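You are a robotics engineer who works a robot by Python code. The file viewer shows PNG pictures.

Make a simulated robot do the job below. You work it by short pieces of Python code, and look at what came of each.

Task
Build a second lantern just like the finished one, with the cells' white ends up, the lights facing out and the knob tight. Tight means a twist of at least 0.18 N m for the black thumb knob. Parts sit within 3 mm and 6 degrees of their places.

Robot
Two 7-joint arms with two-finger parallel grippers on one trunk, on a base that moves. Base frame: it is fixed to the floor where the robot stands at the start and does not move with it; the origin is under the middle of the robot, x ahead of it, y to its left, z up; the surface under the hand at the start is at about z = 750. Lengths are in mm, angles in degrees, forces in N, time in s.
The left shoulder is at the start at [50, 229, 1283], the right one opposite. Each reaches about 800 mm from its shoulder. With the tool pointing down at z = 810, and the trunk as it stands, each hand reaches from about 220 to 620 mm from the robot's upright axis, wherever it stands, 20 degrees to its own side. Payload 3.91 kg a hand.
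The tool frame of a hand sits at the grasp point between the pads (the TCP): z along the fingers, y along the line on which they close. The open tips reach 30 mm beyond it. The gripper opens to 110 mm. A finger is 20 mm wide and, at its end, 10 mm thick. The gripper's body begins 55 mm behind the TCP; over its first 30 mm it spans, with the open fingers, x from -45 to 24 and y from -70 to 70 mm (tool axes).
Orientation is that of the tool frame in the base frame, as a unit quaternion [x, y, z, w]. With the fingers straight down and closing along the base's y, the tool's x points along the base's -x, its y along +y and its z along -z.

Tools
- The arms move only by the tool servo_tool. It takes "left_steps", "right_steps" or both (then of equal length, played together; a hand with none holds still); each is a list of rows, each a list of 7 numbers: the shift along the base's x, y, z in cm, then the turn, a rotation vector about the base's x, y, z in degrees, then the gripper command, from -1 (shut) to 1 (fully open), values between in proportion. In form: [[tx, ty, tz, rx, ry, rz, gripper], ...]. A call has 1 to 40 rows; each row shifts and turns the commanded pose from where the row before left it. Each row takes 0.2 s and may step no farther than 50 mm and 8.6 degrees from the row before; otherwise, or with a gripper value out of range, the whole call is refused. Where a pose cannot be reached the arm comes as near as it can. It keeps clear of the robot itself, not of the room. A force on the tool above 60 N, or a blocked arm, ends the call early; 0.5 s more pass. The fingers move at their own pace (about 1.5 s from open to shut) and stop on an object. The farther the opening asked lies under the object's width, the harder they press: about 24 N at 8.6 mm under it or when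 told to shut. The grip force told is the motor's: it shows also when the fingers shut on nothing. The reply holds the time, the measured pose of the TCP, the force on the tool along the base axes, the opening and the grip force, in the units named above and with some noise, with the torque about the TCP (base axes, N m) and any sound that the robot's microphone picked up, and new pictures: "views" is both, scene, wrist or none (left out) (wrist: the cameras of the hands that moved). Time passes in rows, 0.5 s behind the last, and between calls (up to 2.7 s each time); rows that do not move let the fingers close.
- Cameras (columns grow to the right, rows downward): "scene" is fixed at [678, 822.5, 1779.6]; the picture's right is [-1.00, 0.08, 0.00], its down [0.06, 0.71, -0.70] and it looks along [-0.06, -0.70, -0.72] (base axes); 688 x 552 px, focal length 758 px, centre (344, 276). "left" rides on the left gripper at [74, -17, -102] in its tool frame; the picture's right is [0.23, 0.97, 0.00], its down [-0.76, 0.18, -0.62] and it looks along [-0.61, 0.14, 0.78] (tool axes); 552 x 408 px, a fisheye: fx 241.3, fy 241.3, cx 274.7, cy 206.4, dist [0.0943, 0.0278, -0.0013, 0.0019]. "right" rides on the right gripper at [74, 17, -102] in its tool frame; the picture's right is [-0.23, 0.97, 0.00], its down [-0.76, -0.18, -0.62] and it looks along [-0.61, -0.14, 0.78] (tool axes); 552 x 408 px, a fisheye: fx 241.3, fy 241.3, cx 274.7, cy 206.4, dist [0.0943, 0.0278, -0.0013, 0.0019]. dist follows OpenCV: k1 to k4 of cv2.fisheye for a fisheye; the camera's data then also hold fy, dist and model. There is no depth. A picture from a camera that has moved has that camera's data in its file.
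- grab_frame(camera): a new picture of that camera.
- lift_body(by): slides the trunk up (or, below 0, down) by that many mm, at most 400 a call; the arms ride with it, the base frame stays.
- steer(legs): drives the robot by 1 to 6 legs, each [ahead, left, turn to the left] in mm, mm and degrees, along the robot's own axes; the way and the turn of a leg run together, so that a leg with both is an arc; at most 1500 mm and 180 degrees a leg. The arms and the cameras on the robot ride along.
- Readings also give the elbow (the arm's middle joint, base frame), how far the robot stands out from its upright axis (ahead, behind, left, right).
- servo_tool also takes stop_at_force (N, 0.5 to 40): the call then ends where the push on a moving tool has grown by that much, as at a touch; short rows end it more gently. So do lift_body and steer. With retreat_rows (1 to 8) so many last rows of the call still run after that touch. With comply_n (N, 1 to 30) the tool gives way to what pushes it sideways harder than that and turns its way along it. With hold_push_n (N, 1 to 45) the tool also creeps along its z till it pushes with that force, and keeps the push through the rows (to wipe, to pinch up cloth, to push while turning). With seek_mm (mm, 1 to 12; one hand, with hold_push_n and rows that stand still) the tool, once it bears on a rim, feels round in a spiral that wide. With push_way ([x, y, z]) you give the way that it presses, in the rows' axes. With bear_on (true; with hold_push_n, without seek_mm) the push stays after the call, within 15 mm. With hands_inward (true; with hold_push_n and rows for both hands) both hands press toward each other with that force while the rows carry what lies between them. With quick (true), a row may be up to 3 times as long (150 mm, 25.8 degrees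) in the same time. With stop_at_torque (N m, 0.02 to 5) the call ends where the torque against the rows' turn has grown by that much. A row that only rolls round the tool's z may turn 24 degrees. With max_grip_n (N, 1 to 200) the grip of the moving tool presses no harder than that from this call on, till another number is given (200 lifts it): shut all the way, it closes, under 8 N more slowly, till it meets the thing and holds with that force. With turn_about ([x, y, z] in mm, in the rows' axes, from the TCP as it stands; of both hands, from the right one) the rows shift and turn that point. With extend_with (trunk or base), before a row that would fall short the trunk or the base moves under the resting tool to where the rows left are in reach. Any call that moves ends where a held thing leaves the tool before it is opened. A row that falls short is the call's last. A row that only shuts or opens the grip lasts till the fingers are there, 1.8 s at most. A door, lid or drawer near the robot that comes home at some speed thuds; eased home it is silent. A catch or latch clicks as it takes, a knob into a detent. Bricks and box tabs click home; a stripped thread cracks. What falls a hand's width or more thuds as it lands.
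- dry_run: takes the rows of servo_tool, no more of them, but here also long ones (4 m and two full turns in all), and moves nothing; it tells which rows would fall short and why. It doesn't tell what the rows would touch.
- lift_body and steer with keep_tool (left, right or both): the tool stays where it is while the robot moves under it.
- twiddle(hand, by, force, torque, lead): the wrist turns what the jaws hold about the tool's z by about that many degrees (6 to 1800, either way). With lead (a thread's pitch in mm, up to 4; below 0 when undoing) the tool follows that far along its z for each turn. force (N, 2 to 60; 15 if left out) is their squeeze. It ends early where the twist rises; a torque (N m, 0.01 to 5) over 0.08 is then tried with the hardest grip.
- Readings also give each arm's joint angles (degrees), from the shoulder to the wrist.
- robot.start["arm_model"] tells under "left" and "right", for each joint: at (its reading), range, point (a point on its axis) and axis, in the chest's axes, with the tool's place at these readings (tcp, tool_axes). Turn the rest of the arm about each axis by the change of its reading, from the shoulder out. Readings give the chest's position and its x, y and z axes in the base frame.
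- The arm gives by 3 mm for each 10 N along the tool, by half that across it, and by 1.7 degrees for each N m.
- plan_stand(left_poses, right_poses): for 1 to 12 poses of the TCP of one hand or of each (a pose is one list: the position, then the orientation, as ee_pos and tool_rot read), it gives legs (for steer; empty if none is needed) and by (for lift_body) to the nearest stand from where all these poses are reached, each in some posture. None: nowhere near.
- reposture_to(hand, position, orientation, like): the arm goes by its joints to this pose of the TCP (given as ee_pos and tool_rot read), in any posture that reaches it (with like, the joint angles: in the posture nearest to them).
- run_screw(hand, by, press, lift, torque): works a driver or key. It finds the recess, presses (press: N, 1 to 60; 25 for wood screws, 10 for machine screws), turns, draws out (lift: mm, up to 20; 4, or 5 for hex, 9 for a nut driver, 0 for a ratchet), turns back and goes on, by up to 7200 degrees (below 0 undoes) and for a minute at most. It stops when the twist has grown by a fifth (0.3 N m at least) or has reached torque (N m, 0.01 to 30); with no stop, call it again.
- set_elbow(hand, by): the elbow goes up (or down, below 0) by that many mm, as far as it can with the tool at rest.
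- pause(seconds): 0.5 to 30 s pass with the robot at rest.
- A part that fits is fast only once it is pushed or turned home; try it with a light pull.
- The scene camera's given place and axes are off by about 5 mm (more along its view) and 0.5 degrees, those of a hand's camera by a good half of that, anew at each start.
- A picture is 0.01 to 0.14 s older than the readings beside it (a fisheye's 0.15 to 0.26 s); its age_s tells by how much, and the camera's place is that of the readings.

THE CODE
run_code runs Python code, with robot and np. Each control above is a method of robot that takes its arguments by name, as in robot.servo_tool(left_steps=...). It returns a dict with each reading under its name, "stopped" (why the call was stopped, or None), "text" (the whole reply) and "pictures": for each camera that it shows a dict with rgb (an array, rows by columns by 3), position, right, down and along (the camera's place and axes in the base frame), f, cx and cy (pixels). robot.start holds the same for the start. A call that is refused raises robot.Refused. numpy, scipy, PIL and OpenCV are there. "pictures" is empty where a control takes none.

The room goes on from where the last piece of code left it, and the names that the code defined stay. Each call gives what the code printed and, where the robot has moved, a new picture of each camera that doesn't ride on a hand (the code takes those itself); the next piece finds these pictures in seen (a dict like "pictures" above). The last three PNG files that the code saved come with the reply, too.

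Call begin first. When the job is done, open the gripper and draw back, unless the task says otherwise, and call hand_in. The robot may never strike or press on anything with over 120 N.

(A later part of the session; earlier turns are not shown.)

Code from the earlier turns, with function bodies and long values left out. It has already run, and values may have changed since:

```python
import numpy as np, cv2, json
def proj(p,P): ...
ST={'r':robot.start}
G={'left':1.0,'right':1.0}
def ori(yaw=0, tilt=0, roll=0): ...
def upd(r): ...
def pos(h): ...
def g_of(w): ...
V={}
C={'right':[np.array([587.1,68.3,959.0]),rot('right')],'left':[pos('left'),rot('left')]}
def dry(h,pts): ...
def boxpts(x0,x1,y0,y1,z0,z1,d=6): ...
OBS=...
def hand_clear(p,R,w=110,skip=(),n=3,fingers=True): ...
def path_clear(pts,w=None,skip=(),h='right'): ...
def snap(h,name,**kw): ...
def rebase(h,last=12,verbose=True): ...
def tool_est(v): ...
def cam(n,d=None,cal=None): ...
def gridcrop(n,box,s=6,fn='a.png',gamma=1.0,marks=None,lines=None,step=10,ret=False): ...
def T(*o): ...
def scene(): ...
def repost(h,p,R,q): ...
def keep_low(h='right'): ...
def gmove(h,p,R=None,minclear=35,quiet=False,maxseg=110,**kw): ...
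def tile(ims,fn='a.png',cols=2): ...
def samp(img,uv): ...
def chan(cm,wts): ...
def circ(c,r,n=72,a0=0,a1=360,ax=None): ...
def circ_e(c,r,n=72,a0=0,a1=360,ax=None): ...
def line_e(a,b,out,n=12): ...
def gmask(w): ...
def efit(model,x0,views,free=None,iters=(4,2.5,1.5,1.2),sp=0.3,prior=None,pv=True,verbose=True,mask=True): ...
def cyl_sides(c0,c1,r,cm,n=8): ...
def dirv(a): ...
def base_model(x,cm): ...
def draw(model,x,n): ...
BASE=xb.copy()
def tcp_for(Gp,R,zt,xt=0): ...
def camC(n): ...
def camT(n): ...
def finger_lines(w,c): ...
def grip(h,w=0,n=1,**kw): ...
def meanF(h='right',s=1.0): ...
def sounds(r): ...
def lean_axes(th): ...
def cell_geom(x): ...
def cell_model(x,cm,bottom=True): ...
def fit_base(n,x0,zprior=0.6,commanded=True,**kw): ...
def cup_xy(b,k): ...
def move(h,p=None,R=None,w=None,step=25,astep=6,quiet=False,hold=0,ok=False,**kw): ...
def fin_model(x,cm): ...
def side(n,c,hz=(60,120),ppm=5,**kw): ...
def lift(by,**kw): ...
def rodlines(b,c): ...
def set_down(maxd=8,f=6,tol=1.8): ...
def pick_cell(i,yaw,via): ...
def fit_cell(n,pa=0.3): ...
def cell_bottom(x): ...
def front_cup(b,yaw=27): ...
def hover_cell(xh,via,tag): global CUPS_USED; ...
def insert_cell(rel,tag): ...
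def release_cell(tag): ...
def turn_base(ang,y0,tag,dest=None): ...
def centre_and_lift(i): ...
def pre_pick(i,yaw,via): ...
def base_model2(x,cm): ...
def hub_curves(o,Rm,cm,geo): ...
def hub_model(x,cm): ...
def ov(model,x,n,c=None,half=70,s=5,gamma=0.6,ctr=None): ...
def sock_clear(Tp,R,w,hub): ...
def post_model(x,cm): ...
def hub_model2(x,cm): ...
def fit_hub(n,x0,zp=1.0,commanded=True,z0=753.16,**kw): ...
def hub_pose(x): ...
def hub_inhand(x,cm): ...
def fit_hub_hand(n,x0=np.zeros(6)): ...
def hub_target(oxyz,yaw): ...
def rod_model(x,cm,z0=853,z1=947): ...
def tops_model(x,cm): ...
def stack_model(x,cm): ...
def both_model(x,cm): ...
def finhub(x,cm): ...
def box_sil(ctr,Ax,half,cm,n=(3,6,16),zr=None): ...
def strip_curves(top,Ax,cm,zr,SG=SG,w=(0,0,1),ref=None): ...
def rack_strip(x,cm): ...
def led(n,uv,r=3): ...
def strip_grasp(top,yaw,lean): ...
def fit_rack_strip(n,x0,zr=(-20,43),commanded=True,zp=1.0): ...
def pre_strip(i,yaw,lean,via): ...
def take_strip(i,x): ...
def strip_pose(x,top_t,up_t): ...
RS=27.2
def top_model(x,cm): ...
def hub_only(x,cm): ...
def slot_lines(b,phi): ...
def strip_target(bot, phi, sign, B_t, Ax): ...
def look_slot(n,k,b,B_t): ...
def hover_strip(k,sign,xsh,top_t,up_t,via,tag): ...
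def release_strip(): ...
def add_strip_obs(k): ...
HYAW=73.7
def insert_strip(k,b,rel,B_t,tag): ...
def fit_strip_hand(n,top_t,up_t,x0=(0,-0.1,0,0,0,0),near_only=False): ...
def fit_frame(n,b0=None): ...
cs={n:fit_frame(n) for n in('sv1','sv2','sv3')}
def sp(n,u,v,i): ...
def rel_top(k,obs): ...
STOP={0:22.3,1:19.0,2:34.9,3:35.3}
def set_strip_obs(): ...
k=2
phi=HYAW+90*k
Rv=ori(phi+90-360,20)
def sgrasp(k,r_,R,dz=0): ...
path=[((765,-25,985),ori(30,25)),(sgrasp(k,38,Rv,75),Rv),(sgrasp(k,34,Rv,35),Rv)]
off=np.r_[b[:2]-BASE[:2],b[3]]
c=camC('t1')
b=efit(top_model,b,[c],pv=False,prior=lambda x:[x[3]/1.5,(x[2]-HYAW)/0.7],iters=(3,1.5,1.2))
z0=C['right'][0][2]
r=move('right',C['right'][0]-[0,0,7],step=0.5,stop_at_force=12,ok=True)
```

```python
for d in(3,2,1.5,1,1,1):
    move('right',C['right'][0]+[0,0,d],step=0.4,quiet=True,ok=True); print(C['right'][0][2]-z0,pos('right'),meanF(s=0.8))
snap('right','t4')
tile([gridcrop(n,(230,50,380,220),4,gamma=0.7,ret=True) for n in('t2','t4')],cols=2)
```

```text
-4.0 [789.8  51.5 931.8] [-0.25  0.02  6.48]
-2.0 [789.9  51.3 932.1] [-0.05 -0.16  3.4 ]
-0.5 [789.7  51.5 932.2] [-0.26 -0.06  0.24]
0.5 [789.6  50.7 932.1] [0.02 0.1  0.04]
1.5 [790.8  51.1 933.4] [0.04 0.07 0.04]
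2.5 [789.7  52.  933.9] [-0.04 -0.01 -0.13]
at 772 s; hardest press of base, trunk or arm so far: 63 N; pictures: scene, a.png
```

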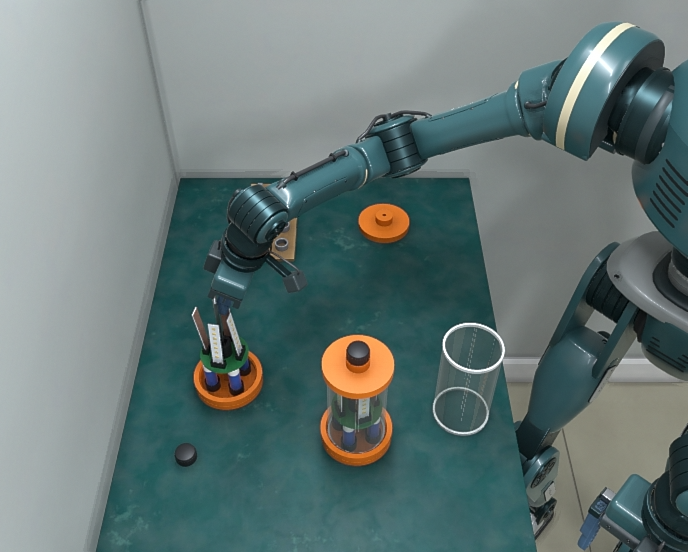

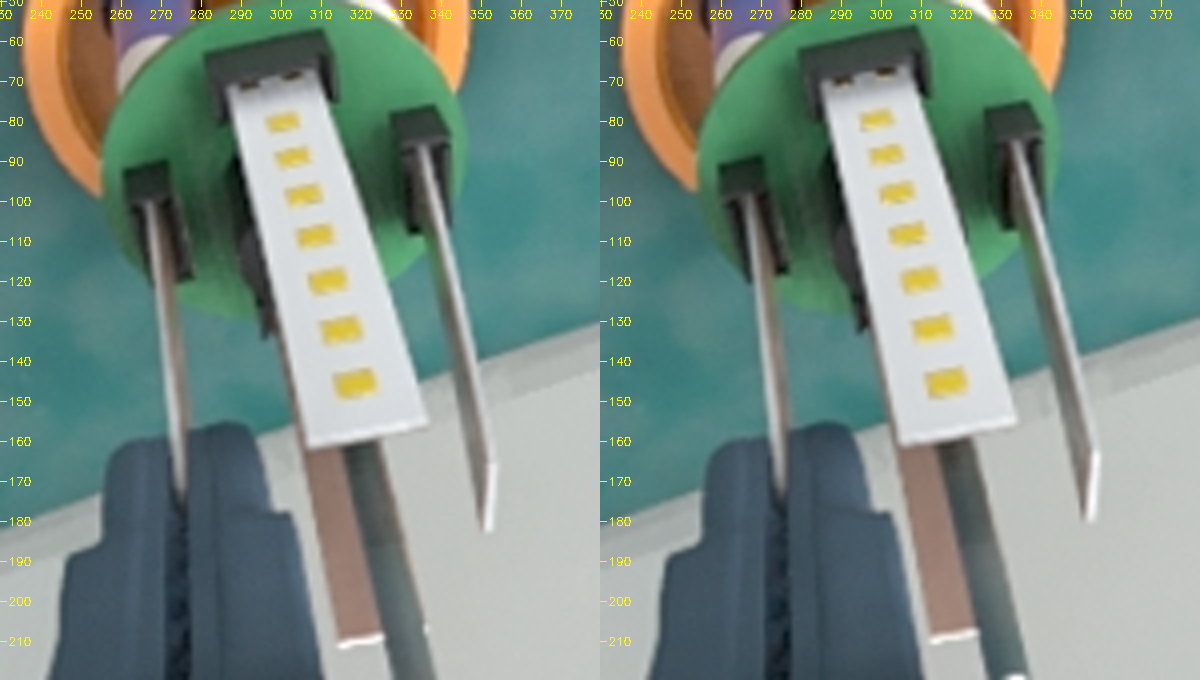

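```python
def strip_leans(n,ks=range(4),draw=False):
    """top offsets of the strips (radial), from one view, by their near vertical edges / LEDs is not reliable head-on; use edge-on strips only"""
    c=camC(n); b=efit(top_model,[*BASE[:2],HYAW,0],[c],pv=False,prior=lambda x:[x[3]/1.5,(x[2]-HYAW)/0.7],iters=(4,2.5,1.5,1.2),verbose=False)
    out={};L=[]
    for k in ks:
        phi=b[2]+90*k; u=dirv(phi); v=dirv(phi+90); o=np.r_[b[:2],b[3]]+u*RS
        s=np.sign((c['position']-o)@v); e=o+v*s*8.05
        img=chan(c,(1,1,1)); zs=np.arange(848,896,2.); best=[]
        for top in np.arange(-10,10.01,0.1):
            bs=-1e9
            for ft in(-0.8,-0.4,0,0.4,0.8):
                Pn=e+np.outer(ft+(top-ft)*(zs-831)/90,u)+np.outer(zs,[0,0,1]); U=proj(c,Pn); nn=proj(c,Pn+u)-U; nn/=np.linalg.norm(nn,axis=1,keepdims=True)
                sc_=(samp(img,U)-np.maximum(samp(img,U+2.2*nn),samp(img,U-2.2*nn))).mean()
                if sc_>bs: bs=sc_; bf=ft
            best.append((bs,top,bf))
        sc_,top,ft=max(best); out[k]=(round(top,1),ft,round(sc_))
        L.append(proj(c,np.array([e+u*(ft+(top-ft)*(z-831)/90)+[0,0,z] for z in np.linspace(843,921,8)])))
    print(n,'top offset, foot, score',out)
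    return b,out,L
move('right',np.r_[C['right'][0][:2],z0-0.1],step=0.4,quiet=True); print(meanF())
strip_leans('t2',[0,2]); snap('right','t5'); strip_leans('t5',[0,2])
r=grip('right',6); upd(robot.pause(seconds=1.5)); snap('right','t6'); b,o,L=strip_leans('t6',[0,2])
gridcrop('t6',(230,50,380,220),6,gamma=0.7,lines=L)
```

```text
[0.16 0.1  0.58]
t2 top offset, foot, score {0: (np.float64(-9.4), 0, 315), 2: (np.float64(0.1), 0.4, 194)}
t5 top offset, foot, score {0: (np.float64(-7.8), 0, 324), 2: (np.float64(-0.0), 0.4, 182)}
right t 776.1 pos [790.3, 51.4, 931.4] ytr [-16.59  19.99   0.12] F [-0.4, -0.4, -0.6] M [0.02, -0.01, 0.0] w 6.6 gf 0.0 elb [511.6, -135.9, 1058.6] q [23.0, 52.6, -11.0, 87.7, 36.6, -93.2, 60.7] stop None
t6 top offset, foot, score {0: (np.float64(-7.9), 0, 331), 2: (np.float64(-0.2), 0.4, 174)}
at 778 s; hardest press of base, trunk or arm so far: 63 N; pictures: scene, a.png
```

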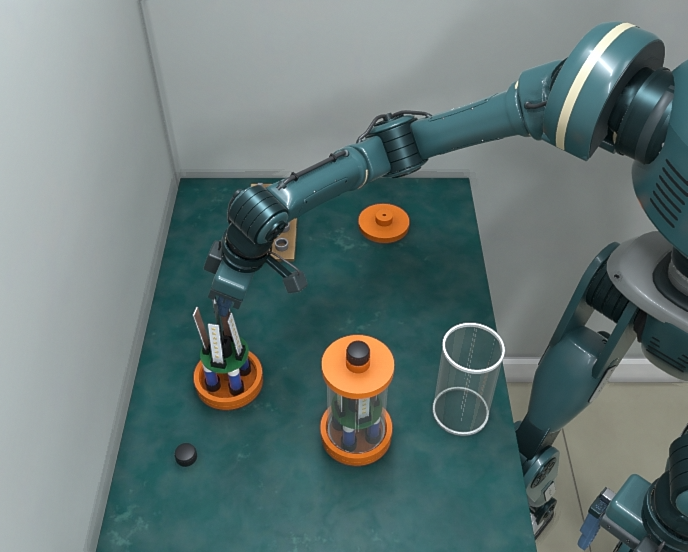

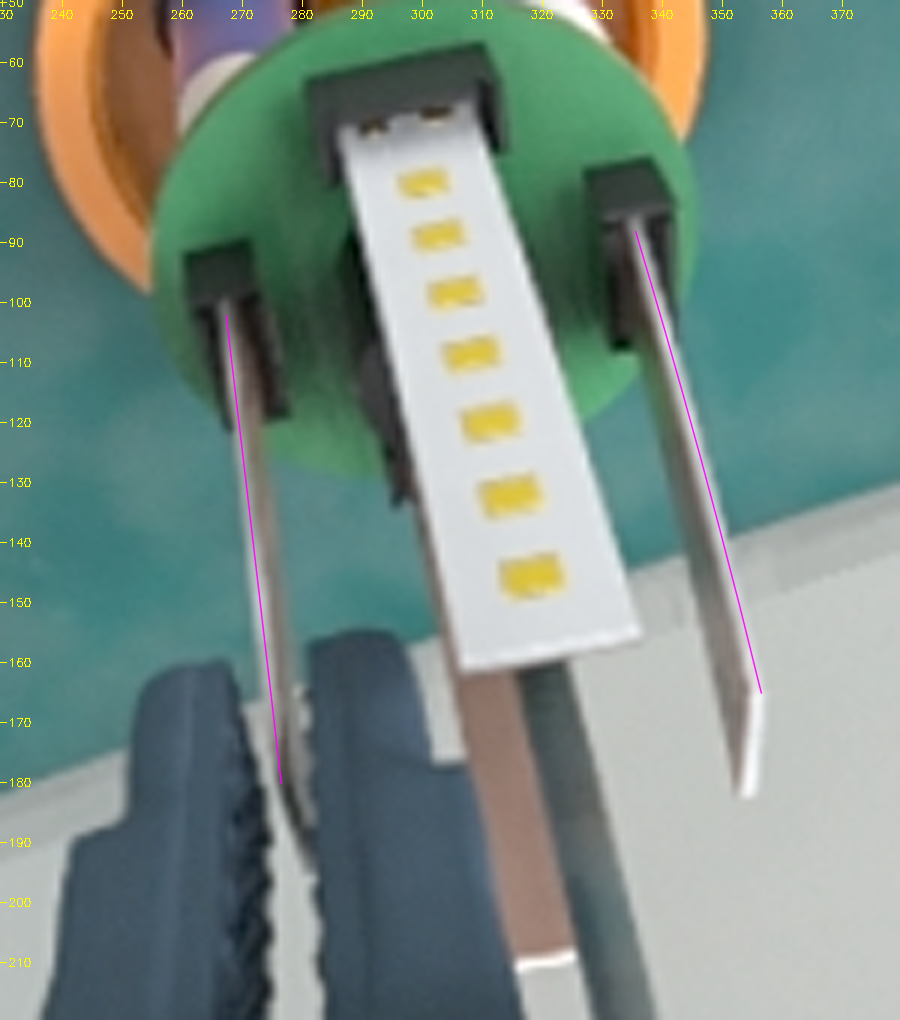

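```python
move('right',C['right'][0]+[0,0,25],step=3,quiet=True); move('right',C['right'][0]+[0,0,20],step=10,quiet=True)
snap('right','t7'); b,o,L=strip_leans('t7',[0,2]); print(b)
STOP={0:19.3,1:19.0,2:27.2,3:35.3}; set_strip_obs()
def fine_clear(p,R,w,skip=()):
    Pn=[]
    for s in(1,-1): Pn+=[boxpts(-10,10,w/2,w/2+10.5,2,30,1)*[1,s,1],boxpts(-10,10,w/2,w/2+15.5,-45,2,1)*[1,s,1],boxpts(-11,11,w/2,w/2+21,-56,-45,2)*[1,s,1]]
    Pn.append(boxpts(-45,24,-70,70,-85,-55,3))
    Pn=R.apply(np.vstack(Pn))+p-np.r_[BASE[:2],0]; out={}
    out['rod']=np.hypot(np.maximum(np.hypot(Pn[:,0],Pn[:,1])-3,0),np.maximum(Pn[:,2]-963,0)).min()
    for k,rt in STOP.items():
        u=dirv(HYAW+90*k);v=dirv(HYAW+90*k+90); z=np.clip(Pn[:,2],831,922); rr=RS+(rt-RS)*(z-831)/90
        out[k]=np.linalg.norm(np.c_[np.maximum(np.abs(Pn@u-rr)-.8,0),np.maximum(np.abs(Pn@v)-8.3,0),Pn[:,2]-z],axis=1).min()
    return {k:round(float(v),1) for k,v in out.items() if k not in skip}
def spose(k,r_,yaw,lean,tfront,zlow):
    """front tip corner at tangential tfront (along the approach), lowest corner at zlow"""
    R=ori(yaw,lean); f=dirv(yaw); p=np.r_[BASE[:2],0]+r_*dirv(HYAW+90*k)
    a=R.apply([-10,0,30]); l=R.apply([10,0,30])
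    return p+f*(tfront-a@f)+[0,0,zlow-l[2]],R
print('S3',fine_clear(*spose(3,35,73.7,25,4,907),10),fine_clear(*spose(3,25.1,73.7,25,4,907),5,skip=(3,)))
for lean in(25,30,35):
  for tf in(2,4,6):
    print(lean,tf,'S1',fine_clear(*spose(1,21,73.7,lean,tf,908),9))
```

```text
t7 top offset, foot, score {0: (np.float64(-8.2), 0, 287), 2: (np.float64(0.2), 0, 191)}
[803.15  75.12  73.65  -1.9 ]
S3 {'rod': 13.5, 0: 18.7, 1: 36.7, 2: 12.1, 3: 3.5} {'rod': 7.6, 0: 15.5, 1: 30.2, 2: 6.1}
25 2 S1 {'rod': 3.0, 0: 16.9, 1: 1.6, 2: 3.4, 3: 39.6}
25 4 S1 {'rod': 3.0, 0: 14.9, 1: 1.6, 2: 5.2, 3: 39.5}
25 6 S1 {'rod': 2.9, 0: 12.9, 1: 1.6, 2: 7.0, 3: 39.4}
30 2 S1 {'rod': 3.0, 0: 16.8, 1: 1.6, 2: 2.6, 3: 39.6}
30 4 S1 {'rod': 3.0, 0: 14.8, 1: 1.6, 2: 4.3, 3: 39.5}
30 6 S1 {'rod': 3.0, 0: 12.8, 1: 1.6, 2: 6.1, 3: 39.4}
35 2 S1 {'rod': 3.0, 0: 16.6, 1: 1.6, 2: 1.8, 3: 39.6}
35 4 S1 {'rod': 3.0, 0: 14.6, 1: 1.6, 2: 3.5, 3: 39.5}
35 6 S1 {'rod': 3.0, 0: 12.6, 1: 1.6, 2: 5.1, 3: 39.4}
at 782 s; hardest press of base, trunk or arm so far: 63 N; pictures: scene
```

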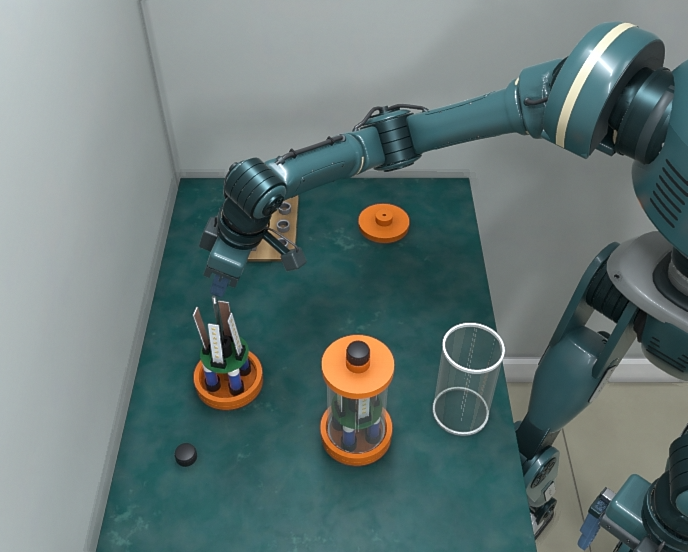

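```python
def nudge_setup(k,yaw,r0,w,via,tag):
    G['right']=g_of(w); p,R=spose(k,r0,yaw,25,4,908)
    for q in via: gmove('right',*q,quiet=True)
    gmove('right',p+[0,0,75],R,quiet=True)
    snap('right',tag+'0'); b,o,L=strip_leans(tag+'0',[k]); off=np.r_[b[:2]-BASE[:2],b[3]]; print('off',off)
    move('right',p+off+[0,0,20],step=8,stop_at_force=2.5,quiet=True)
    snap('right',tag+'1'); b,o,L=strip_leans(tag+'1',[k,(k+2)%4]); off=np.r_[b[:2]-BASE[:2],b[3]]
    cur=C['right'][0]-off; print('off',off,'pose err',cur-p-[0,0,20],'w',ST['r']['right_grip_width'],fine_clear(cur-[0,0,20],R,w))
    gridcrop(tag+'1',(200,50,360,220),6,gamma=0.7,lines=L)
    return p,R,off
gmove('right',C['right'][0]+[0,-8,38],quiet=True)
p,R,off=nudge_setup(3,73.7,35,12,[((810,10,1015),ori(45,25))],'u')
```

```text
u0 top offset, foot, score {3: (np.float64(8.1), -0.8, 14)}
off [-0.75 -0.65 -0.97]
u1 top offset, foot, score {3: (np.float64(8.0), -0.8, 50), 1: (np.float64(-6.5), 0, 50)}
off [-0.74 -1.2  -0.83] pose err [-0.02  0.55 -0.14] w 11.8 {'rod': 12.2, 0: 17.5, 1: 35.9, 2: 11.5, 3: 4.6}
at 792 s; hardest press of base, trunk or arm so far: 63 N; pictures: scene, a.png
```

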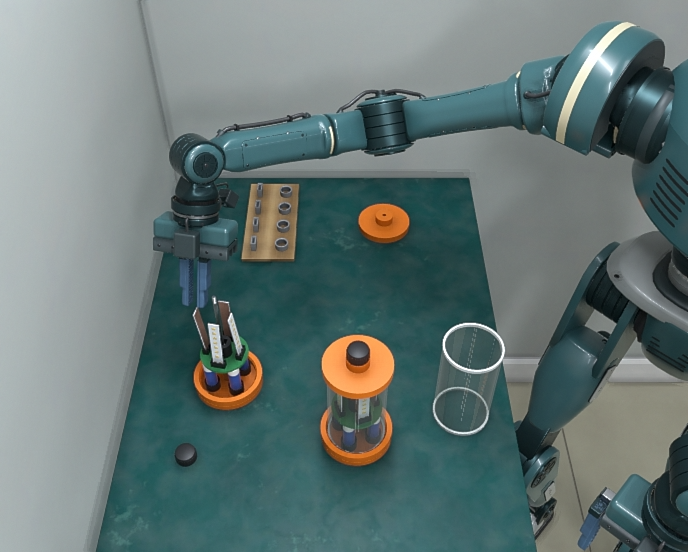

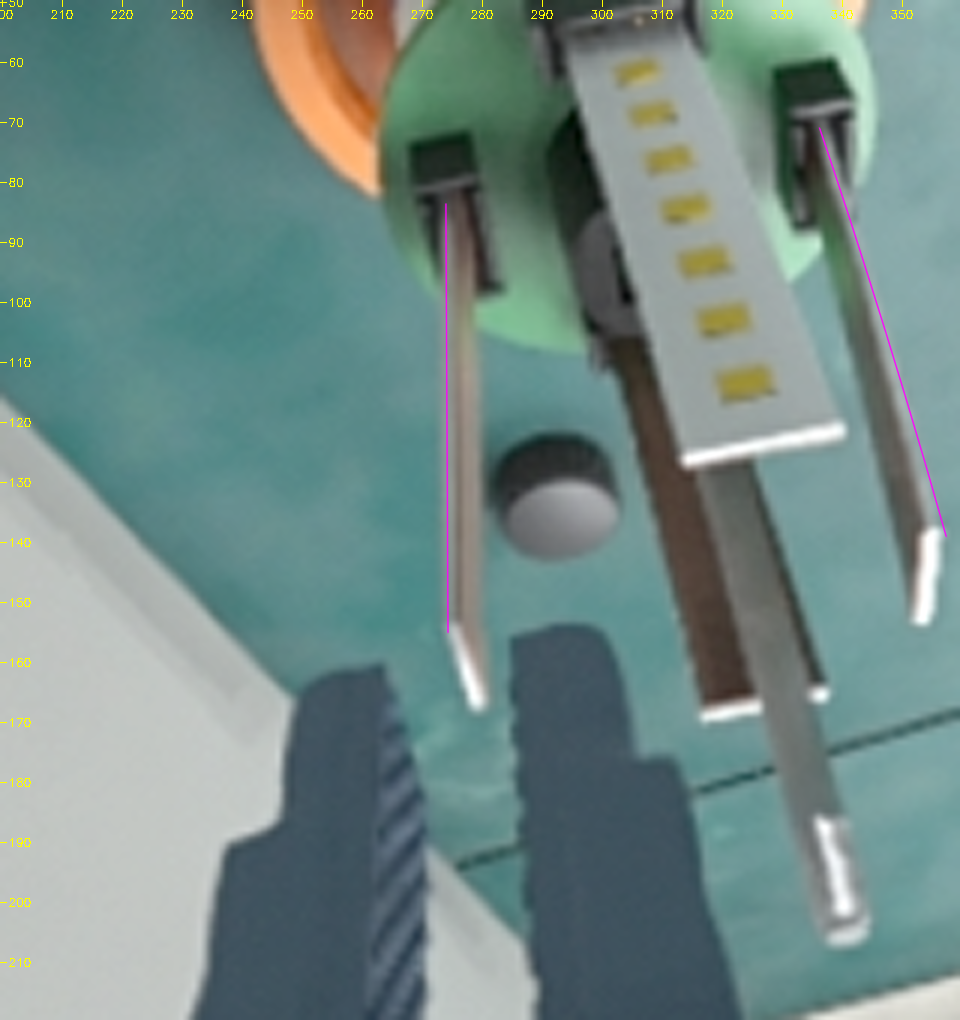

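```python
def strip_tops(n,ks):
    c=camC(n); b=efit(top_model,[*BASE[:2],HYAW,0],[c],pv=False,prior=lambda x:[x[3]/1.5,(x[2]-HYAW)/0.7],iters=(4,2.5,1.5,1.2),verbose=False)
    img=chan(c,(1,1,1)); out={}; L=[]
    for k in ks:
        phi=b[2]+90*k; u=dirv(phi); v=dirv(phi+90); o=np.r_[b[:2],b[3]+921]+u*RS; best=[]
        for top in np.arange(-10,10.01,0.1):
            Pn=o+u*top+np.outer(np.linspace(-6.5,6.5,12),v); U=proj(c,Pn); t=U[-1]-U[0]; nn=np.array([t[1],-t[0]])/np.linalg.norm(t)
            best.append(((samp(img,U)-np.maximum(samp(img,U+3*nn),samp(img,U-3*nn))).mean(),top))
        sc_,top=max(best); out[k]=(round(float(top),1),round(sc_))
        L.append(proj(c,o+u*top+np.outer([-8,8],v))); L.append((proj(c,np.array([o+v*8*np.sign((c['position']-o)@v)+[0,0,-z] for z in np.linspace(0,78,8)])),(0,255,255)))
    print(n,'top offsets',out); return b,out,L
strip_tops('u1',[1,3,2]); strip_tops('t7',[0,2])
def radial_to(k,r_,off,R,w=None,step=0.5):
    u=dirv(HYAW+90*k); cur=(C['right'][0]-off+R.apply([0,0,20])-np.r_[BASE[:2],0])@u
    move('right',C['right'][0]+u*(r_-cur),w=w,step=step,stop_at_force=2.5,quiet=True,hold=2)
def look(n,ks):
    snap('right',n,settle=1.0); b,o,L=strip_tops(n,ks); off=np.r_[b[:2]-BASE[:2],b[3]]
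    Ra=tool_est(V[n])[1]; print('   centre radial',round((C['right'][0]-off+Ra.apply([0,-0.1,20])-np.r_[BASE[:2],0])@dirv(HYAW+90*ks[0]),2),'w',ST['r']['right_grip_width'])
    return off,gridcrop(n,(220,60,370,220),4,gamma=0.7,lines=L,ret=True)
move('right',p+off,step=4,stop_at_force=2.5,quiet=True)
radial_to(3,32.5,off,R,w=6,step=1)
radial_to(3,26.5,off,R,step=0.6)
off,i1=look('u2',[3,1])
radial_to(3,24.8,off,R,step=0.4)
off,i2=look('u3',[3,1])
radial_to(3,27.0,off,R,step=0.4)
off,i3=look('u4',[3,1]); tile([i1,i2,i3],cols=3)
```

```text
u1 top offsets {1: (-8.2, 429), 3: (7.3, 359), 2: (-0.0, 366)}
t7 top offsets {0: (-8.3, 356), 2: (-0.3, 355)}
u2 top offsets {3: (1.5, 342), 1: (-8.0, 439)}
   centre radial 27.23 w 5.3
u3 top offsets {3: (-1.4, 285), 1: (-7.6, 440)}
   centre radial 24.22 w 5.3
u4 top offsets {3: (1.8, 312), 1: (-8.0, 449)}
   centre radial 27.47 w 5.3
at 806 s; hardest press of base, trunk or arm so far: 63 N; pictures: scene, a.png
```

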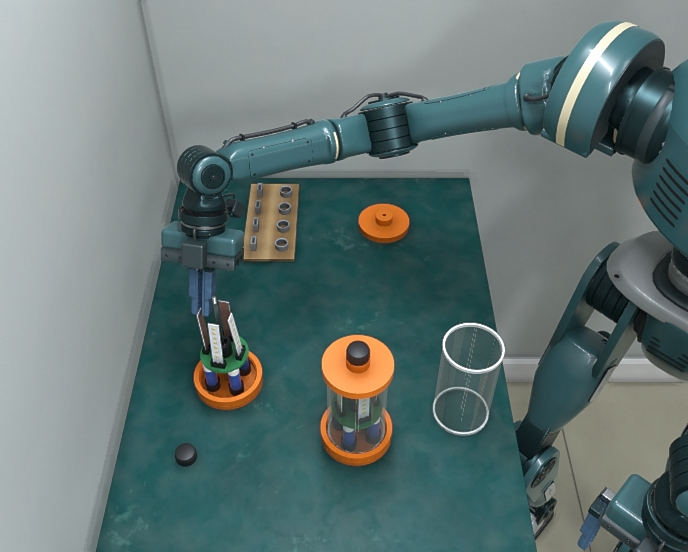

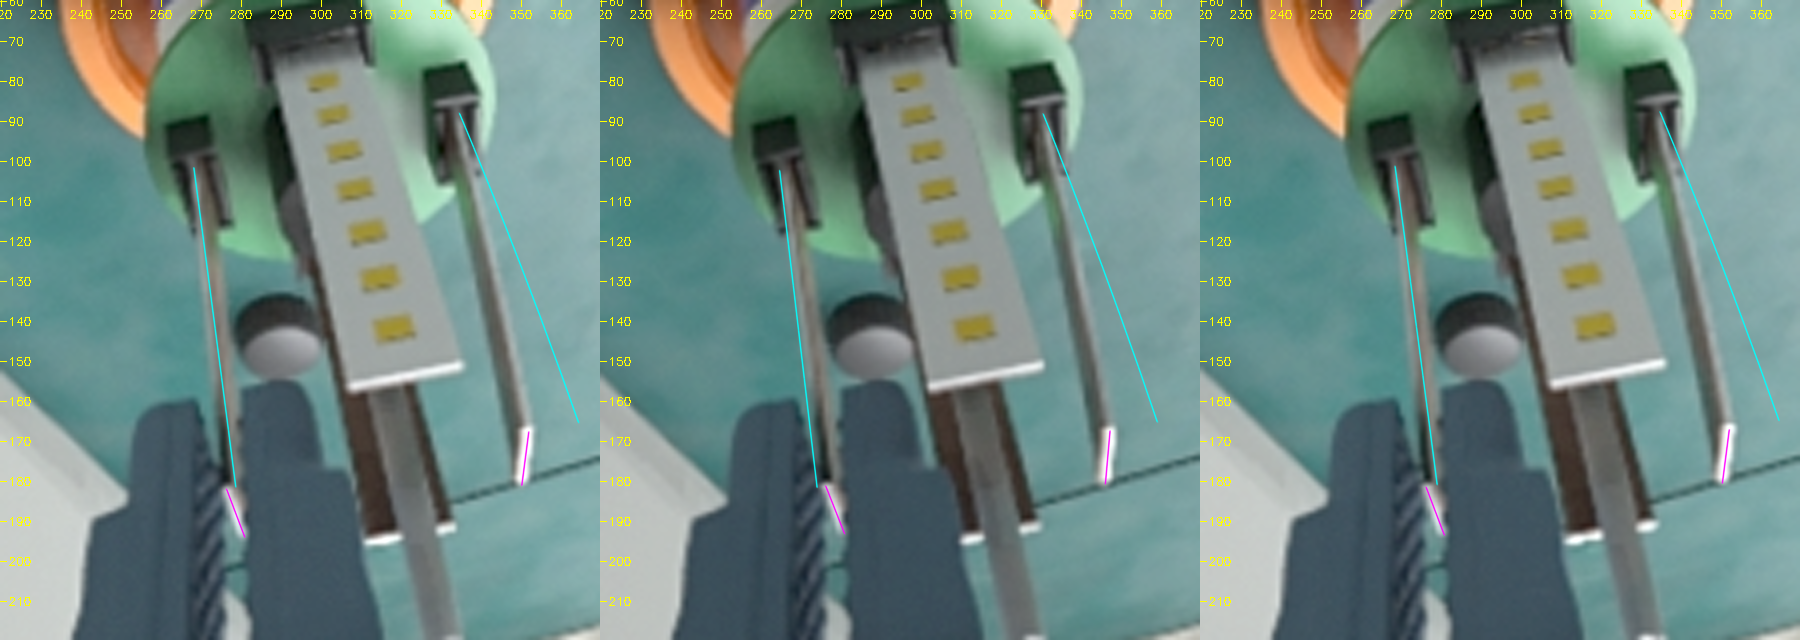

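```python
ims=[]
for j,r_ in enumerate((25.6,24.8,24.0,23.2)):
    radial_to(3,r_,off,R,step=0.3); off,im=look(f'u5{j}',[3,1]); ims.append(im)
tile([gridcrop(f'u5{j}',(245,80,305,205),7,gamma=0.7,ret=True) for j in range(4)],cols=4)
```

```text
u50 top offsets {3: (0.7, 209), 1: (-6.4, 474)}
   centre radial 26.59 w 5.3
u51 top offsets {3: (-3.0, 1), 1: (-7.6, 439)}
   centre radial 24.11 w 5.3
u52 top offsets {3: (-3.1, 8), 1: (-7.5, 436)}
   centre radial 24.08 w 5.3
u53 top offsets {3: (-3.1, 123), 1: (-7.6, 434)}
   centre radial 23.18 w 5.3
at 816 s; hardest press of base, trunk or arm so far: 63 N; pictures: scene, a.png
```

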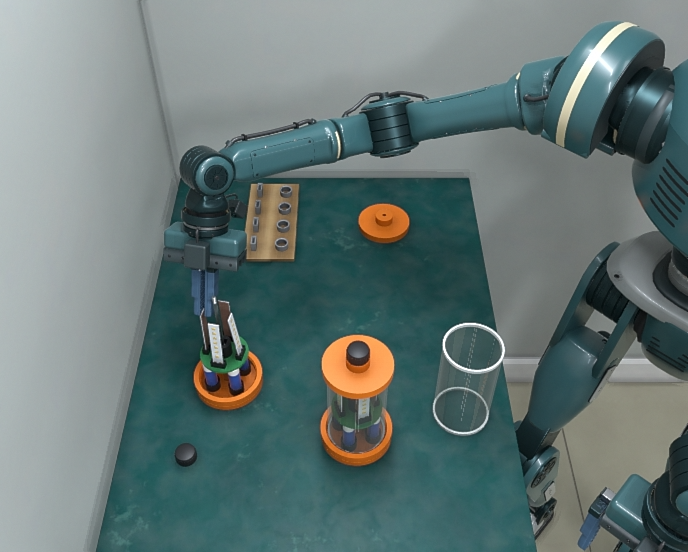

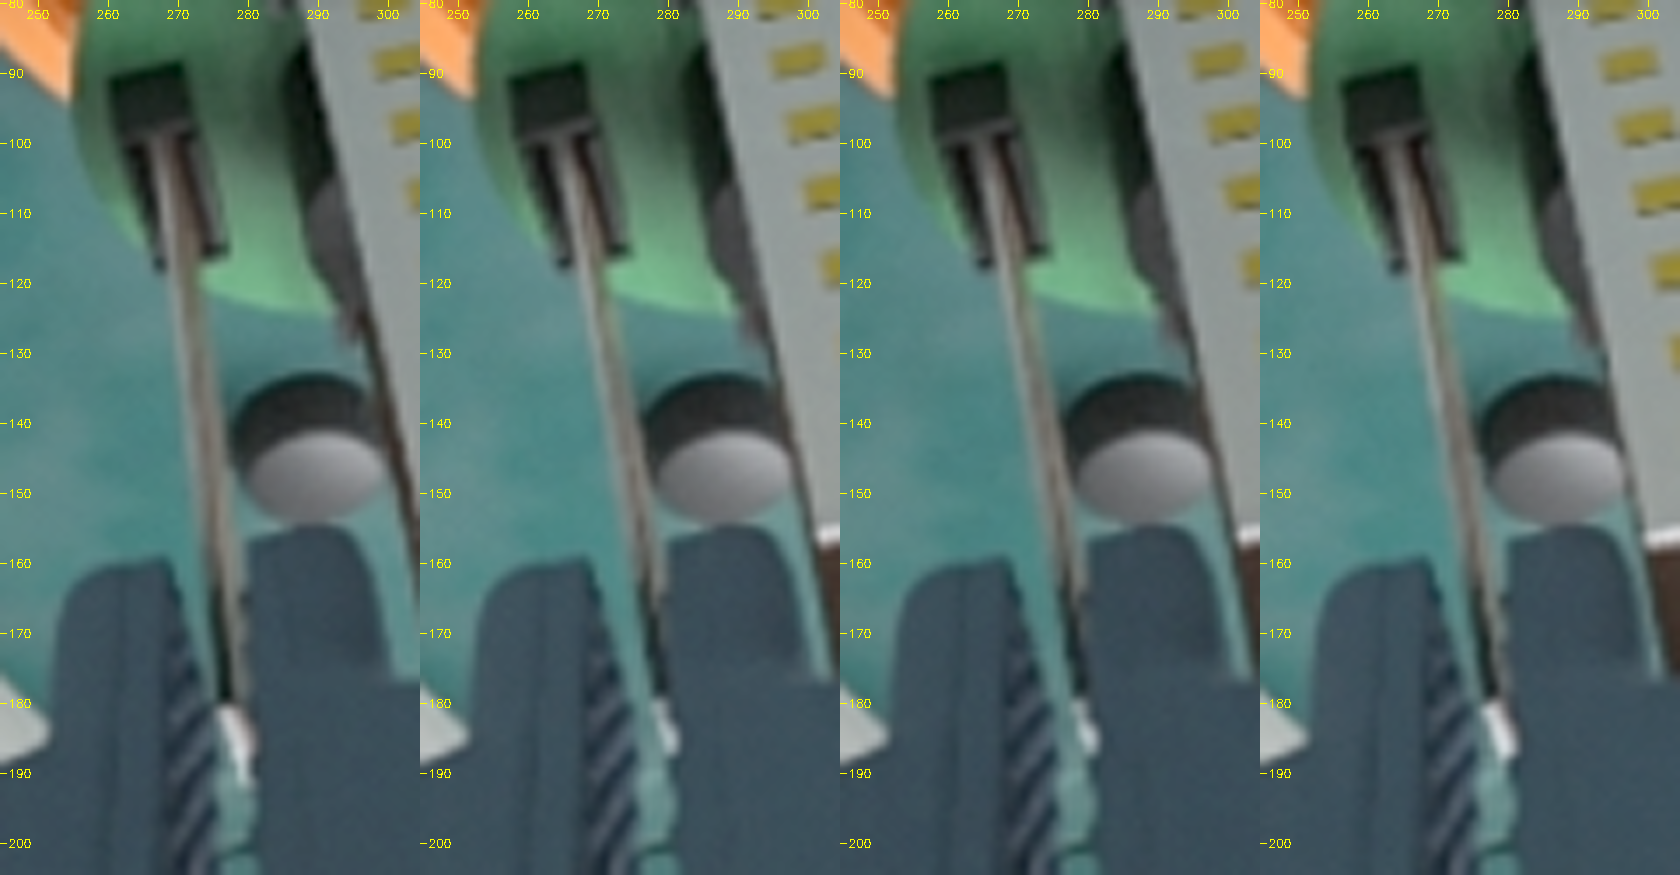

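```python
radial_to(3,24.4,off,R,step=0.3); STOP[3]=24.2
move('right',w=9,hold=3,quiet=True)
print(fine_clear(C['right'][0]-off,R,9))
move('right',C['right'][0]+[0,0,18],step=2,quiet=True,stop_at_force=2.5)
off,im=look('u6',[3,1,2])
move('right',C['right'][0]+[0,0,57],step=10,quiet=True,stop_at_force=2.5)
p,R,off=nudge_setup(1,73.7,22,12,[],'v')
strip_tops('v1',[1,3,2])
```

```text
{'rod': 6.4, 0: 16.7, 1: 27.5, 2: 4.1, 3: 3.5}
u6 top offsets {3: (-3.4, 368), 1: (-8.0, 421), 2: (0.3, 347)}
   centre radial 23.98 w 8.7
v0 top offset, foot, score {1: (np.float64(-3.4), 0.8, 87)}
off [ 0.4  -0.3  -1.48]
v1 top offset, foot, score {1: (np.float64(-4.7), 0.8, 71), 3: (np.float64(-2.4), -0.4, 56)}
off [-0.23  0.49 -0.8 ] pose err [ 0.63 -0.79 -0.68] w 11.9 {'rod': 1.7, 0: 15.5, 1: 2.9, 2: 4.4, 3: 28.0}
v1 top offsets {1: (-7.3, 298), 3: (-3.5, 257), 2: (1.5, 12)}
at 830 s; hardest press of base, trunk or arm so far: 63 N; pictures: scene, a.png
```

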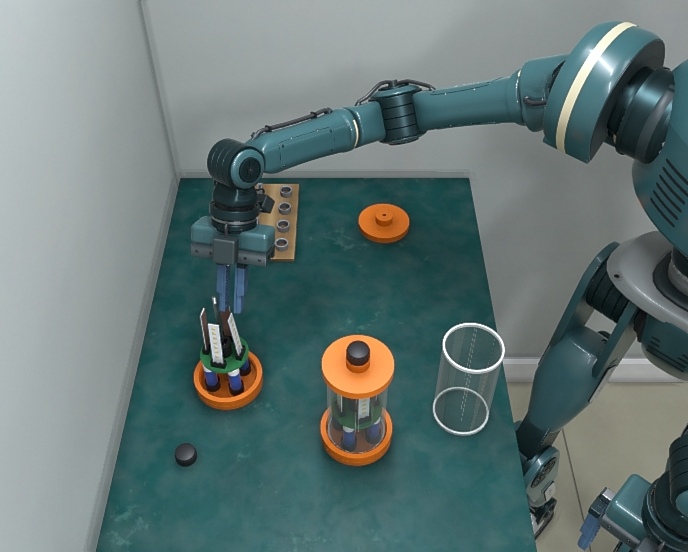

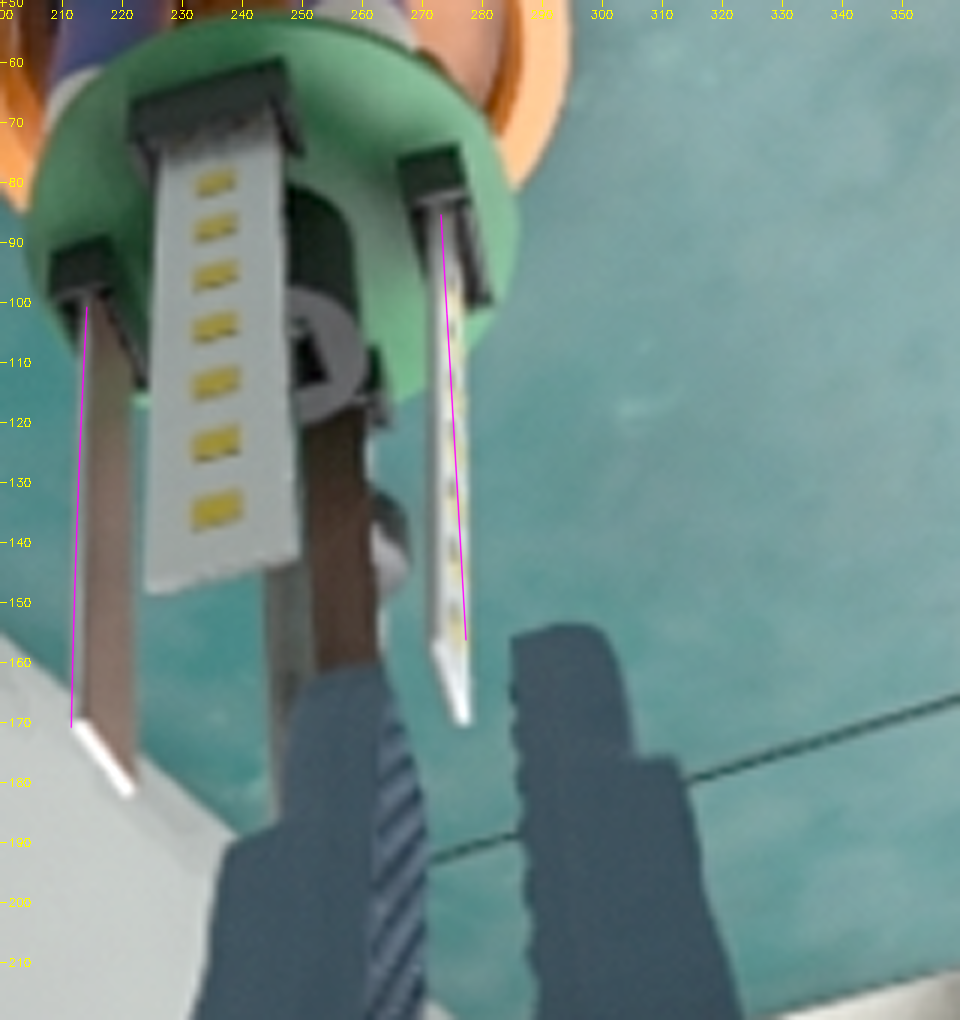

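```python
u=dirv(HYAW+90)
move('right',p+off+u*0.4+[0,0,20],step=1,stop_at_force=2,quiet=True)
move('right',p+off+u*0.4,step=2,stop_at_force=2,quiet=True)
radial_to(1,29.5,off,R,step=0.6); off,i1=look('v2',[1,3])
radial_to(1,32.3,off,R,step=0.3); off,i2=look('v3',[1,3])
tile([i1,i2])
```

```text
v2 top offsets {1: (-0.8, 251), 3: (-8.0, 244)}
   centre radial 30.93 w 11.9
v3 top offsets {1: (0.2, 285), 3: (-7.9, 207)}
   centre radial 31.77 w 11.9
at 840 s; hardest press of base, trunk or arm so far: 63 N; pictures: scene, a.png
```

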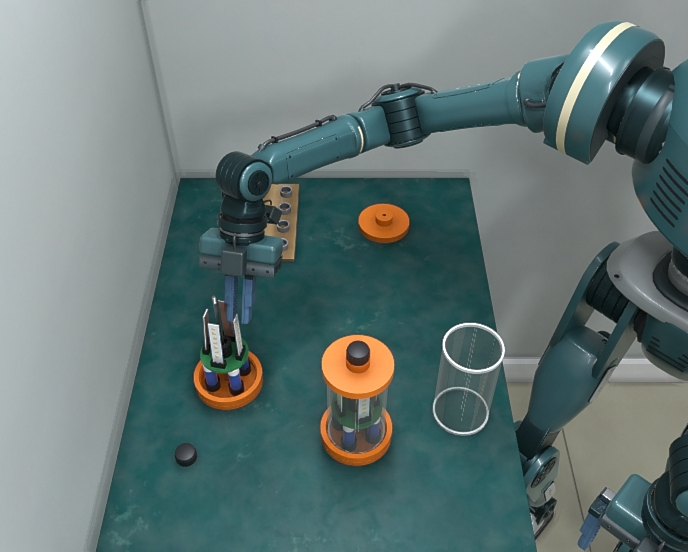

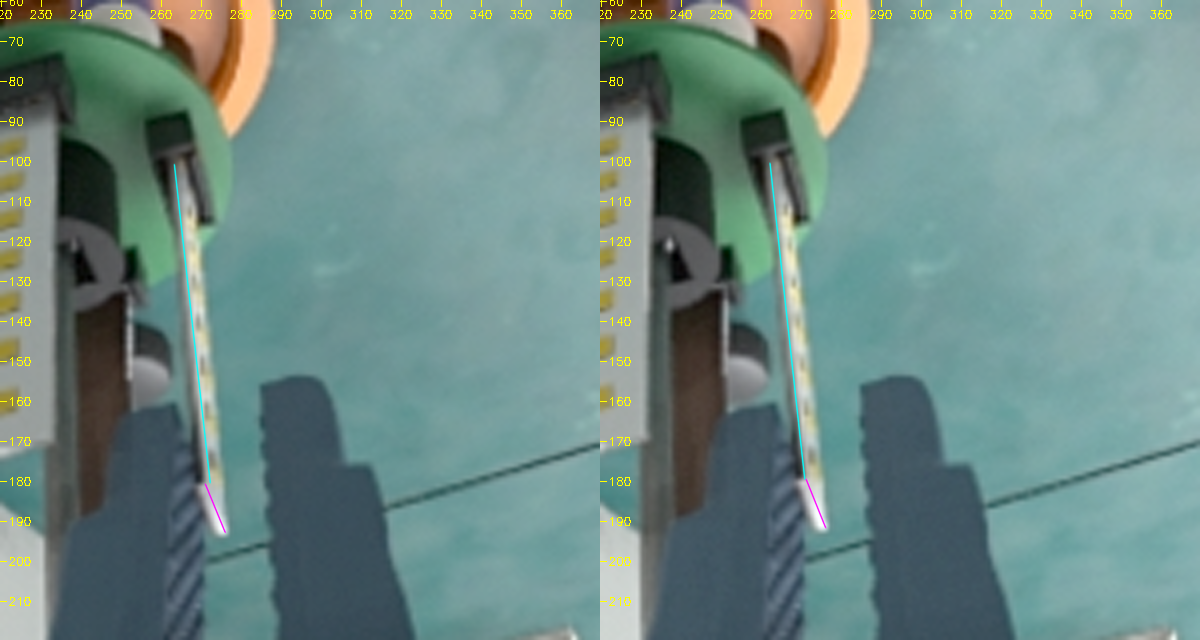

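```python
import inspect
off,im=look('v0',[1,3,0,2]); im.save('a.png') if hasattr(im,'save') else print(type(im))
from PIL import Image
Image.fromarray(V['v0']['rgb']).resize((1104,816),Image.LANCZOS).save('b.png')
```

```text
v0 top offsets {1: (0.7, 278), 3: (-8.0, 223), 0: (-1.2, 0), 2: (-0.0, 116)}
   centre radial 31.89 w 11.9
<class 'numpy.ndarray'>
at 841 s; hardest press of base, trunk or arm so far: 63 N; pictures: scene, b.png
```

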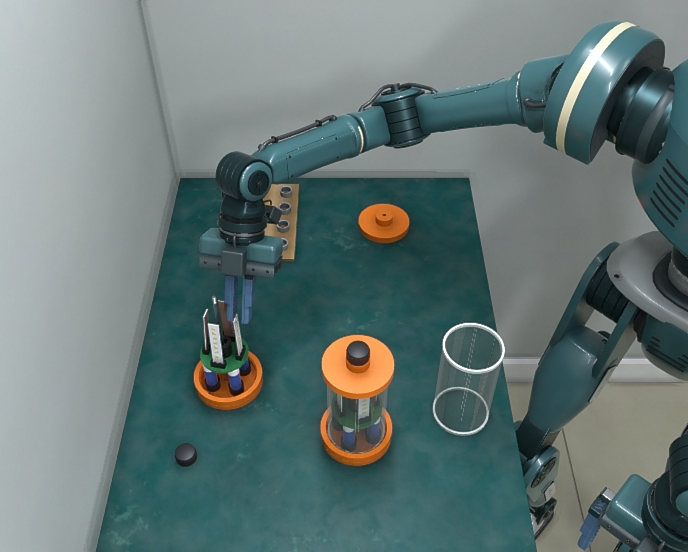

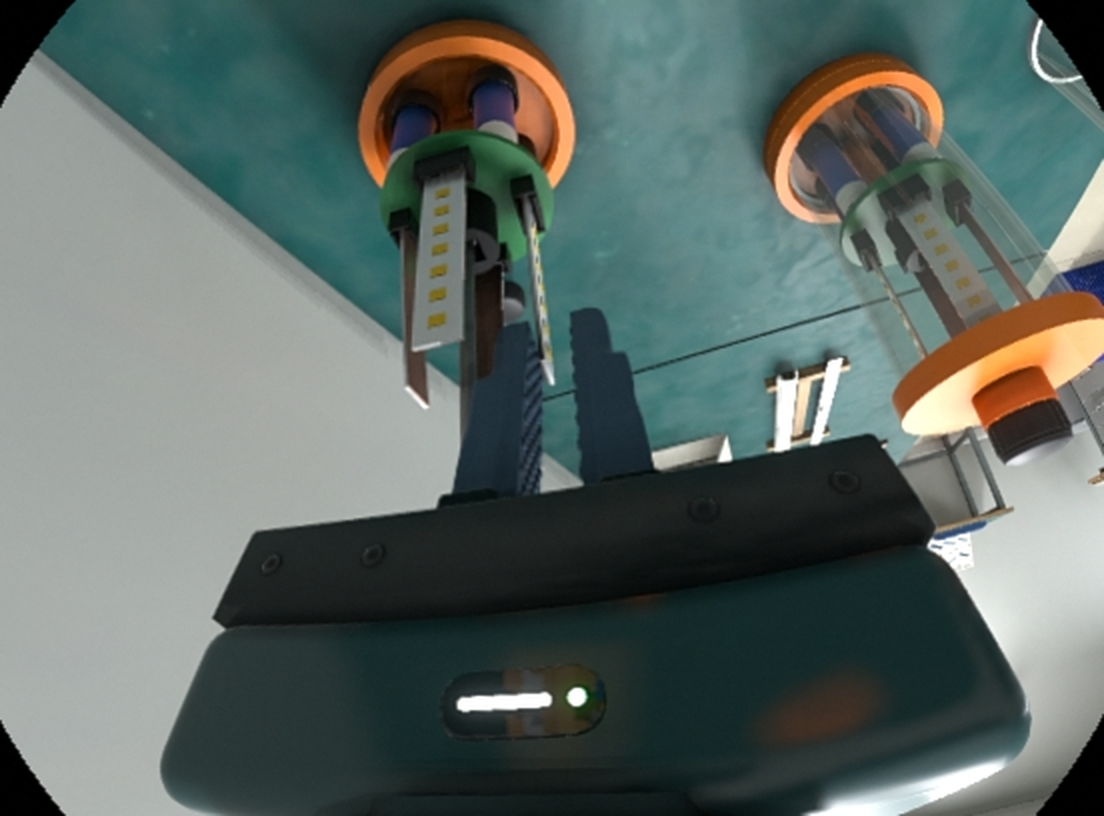

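```python
R=C['right'][1]
radial_to(1,30.3,off,R,step=0.3)
off,im1=look('v1',[1,3,2])
radial_to(1,28.3,off,R,step=0.4)
off,im2=look('v2',[1,3,2])
Image.fromarray(np.hstack([im1,im2])).save('a.png')
```

```text
v1 top offsets {1: (2.8, 381), 3: (-8.1, 251), 2: (0.1, 91)}
   centre radial 29.99 w 11.9
v2 top offsets {1: (2.8, 333), 3: (-8.2, 237), 2: (0.6, 60)}
   centre radial 28.92 w 11.9
at 847 s; hardest press of base, trunk or arm so far: 63 N; pictures: scene, a.png
```

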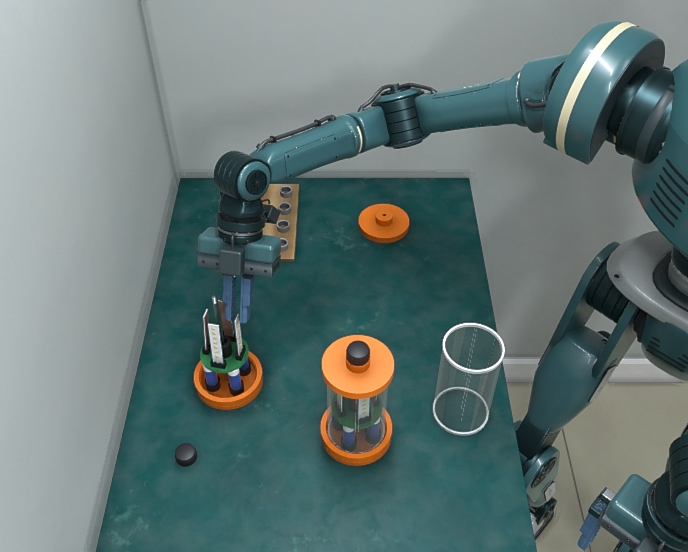

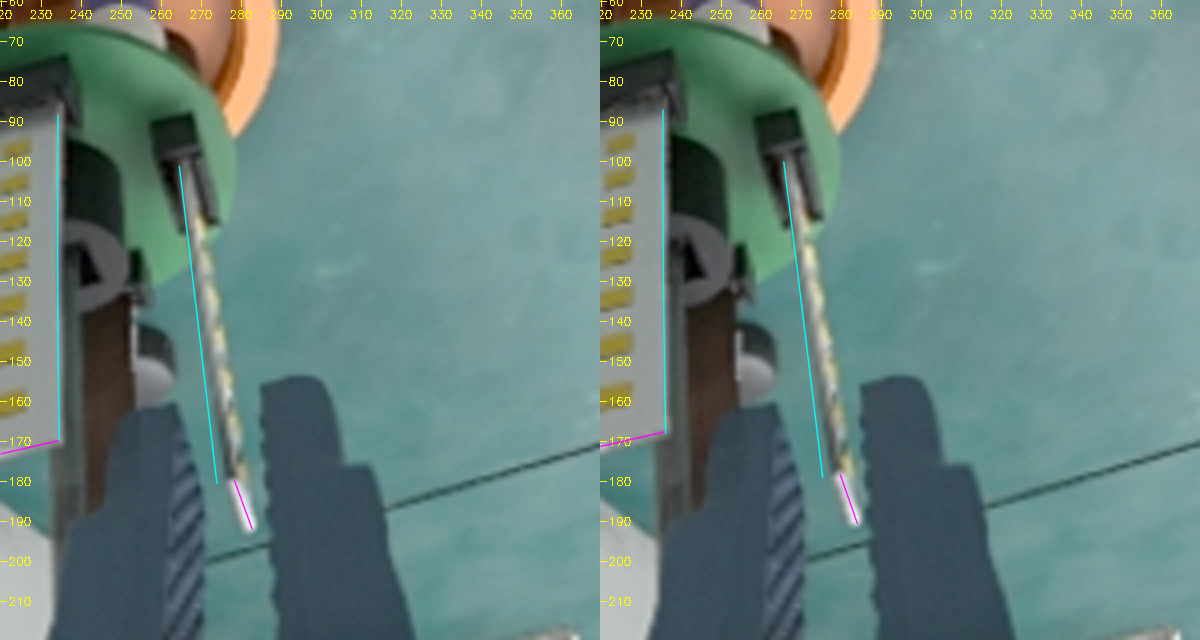

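```python
STOP.update({1:30.0,3:19.1,0:19.0,2:27.2})
print(fine_clear(C['right'][0]-off,R,12))
move('right',C['right'][0]+[0,0,25],step=3,stop_at_force=2.5,quiet=True)
move('right',C['right'][0]+[0,0,55],step=10,quiet=True)
off,im2=look('v3',[1,3,2,0])
Image.fromarray(im2).save('a.png')
for k,yaw,r0 in [(0,-16.3,22.4),(3,73.7,22.4)]:
    p,R_=spose(k,r0,yaw,25,4,908); print(k,fine_clear(p,R_,12), fine_clear(p+dirv(HYAW+90*k)*9,R_,12))
```

```text
{'rod': 7.9, 0: 15.2, 1: 4.1, 2: 7.1, 3: 30.7}
v3 top offsets {1: (2.8, 449), 3: (-8.9, 430), 2: (0.5, 285), 0: (-9.1, 279)}
   centre radial 28.29 w 11.9
0 {'rod': 2.9, 0: 1.7, 1: 7.8, 2: 32.3, 3: 14.7} {'rod': 9.6, 0: 0.0, 1: 10.2, 2: 40.4, 3: 16.1}
3 {'rod': 2.9, 0: 14.6, 1: 34.8, 2: 5.2, 3: 1.8} {'rod': 9.6, 0: 16.0, 1: 43.0, 2: 8.4, 3: 0.0}
at 852 s; hardest press of base, trunk or arm so far: 63 N; pictures: scene, a.png
```

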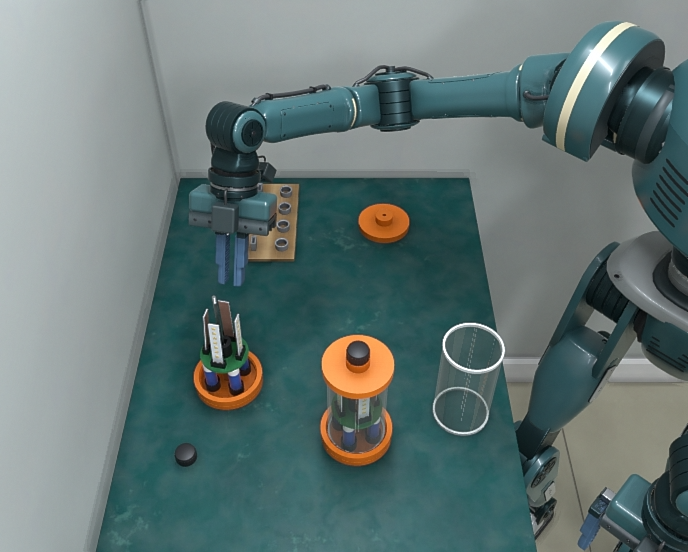

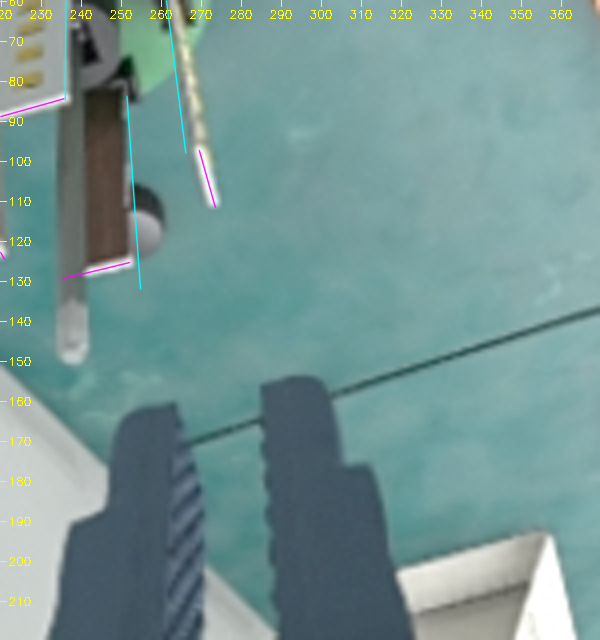

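```python
STOP.update({3:18.6,0:18.4})
p,R,off=nudge_setup(3,73.7,22.2,12,[],'w')
```

```text
w0 top offset, foot, score {3: (np.float64(-8.1), 0, 118)}
off [ 0.12 -1.49 -0.64]
w1 top offset, foot, score {3: (np.float64(-7.9), 0, 95), 1: (np.float64(3.6), 0, 13)}
off [ 0.49 -1.07 -1.59] pose err [-0.38 -0.42  0.95] w 11.9 {'rod': 2.5, 0: 14.5, 1: 34.4, 2: 5.2, 3: 1.7}
at 857 s; hardest press of base, trunk or arm so far: 63 N; pictures: scene, a.png
```

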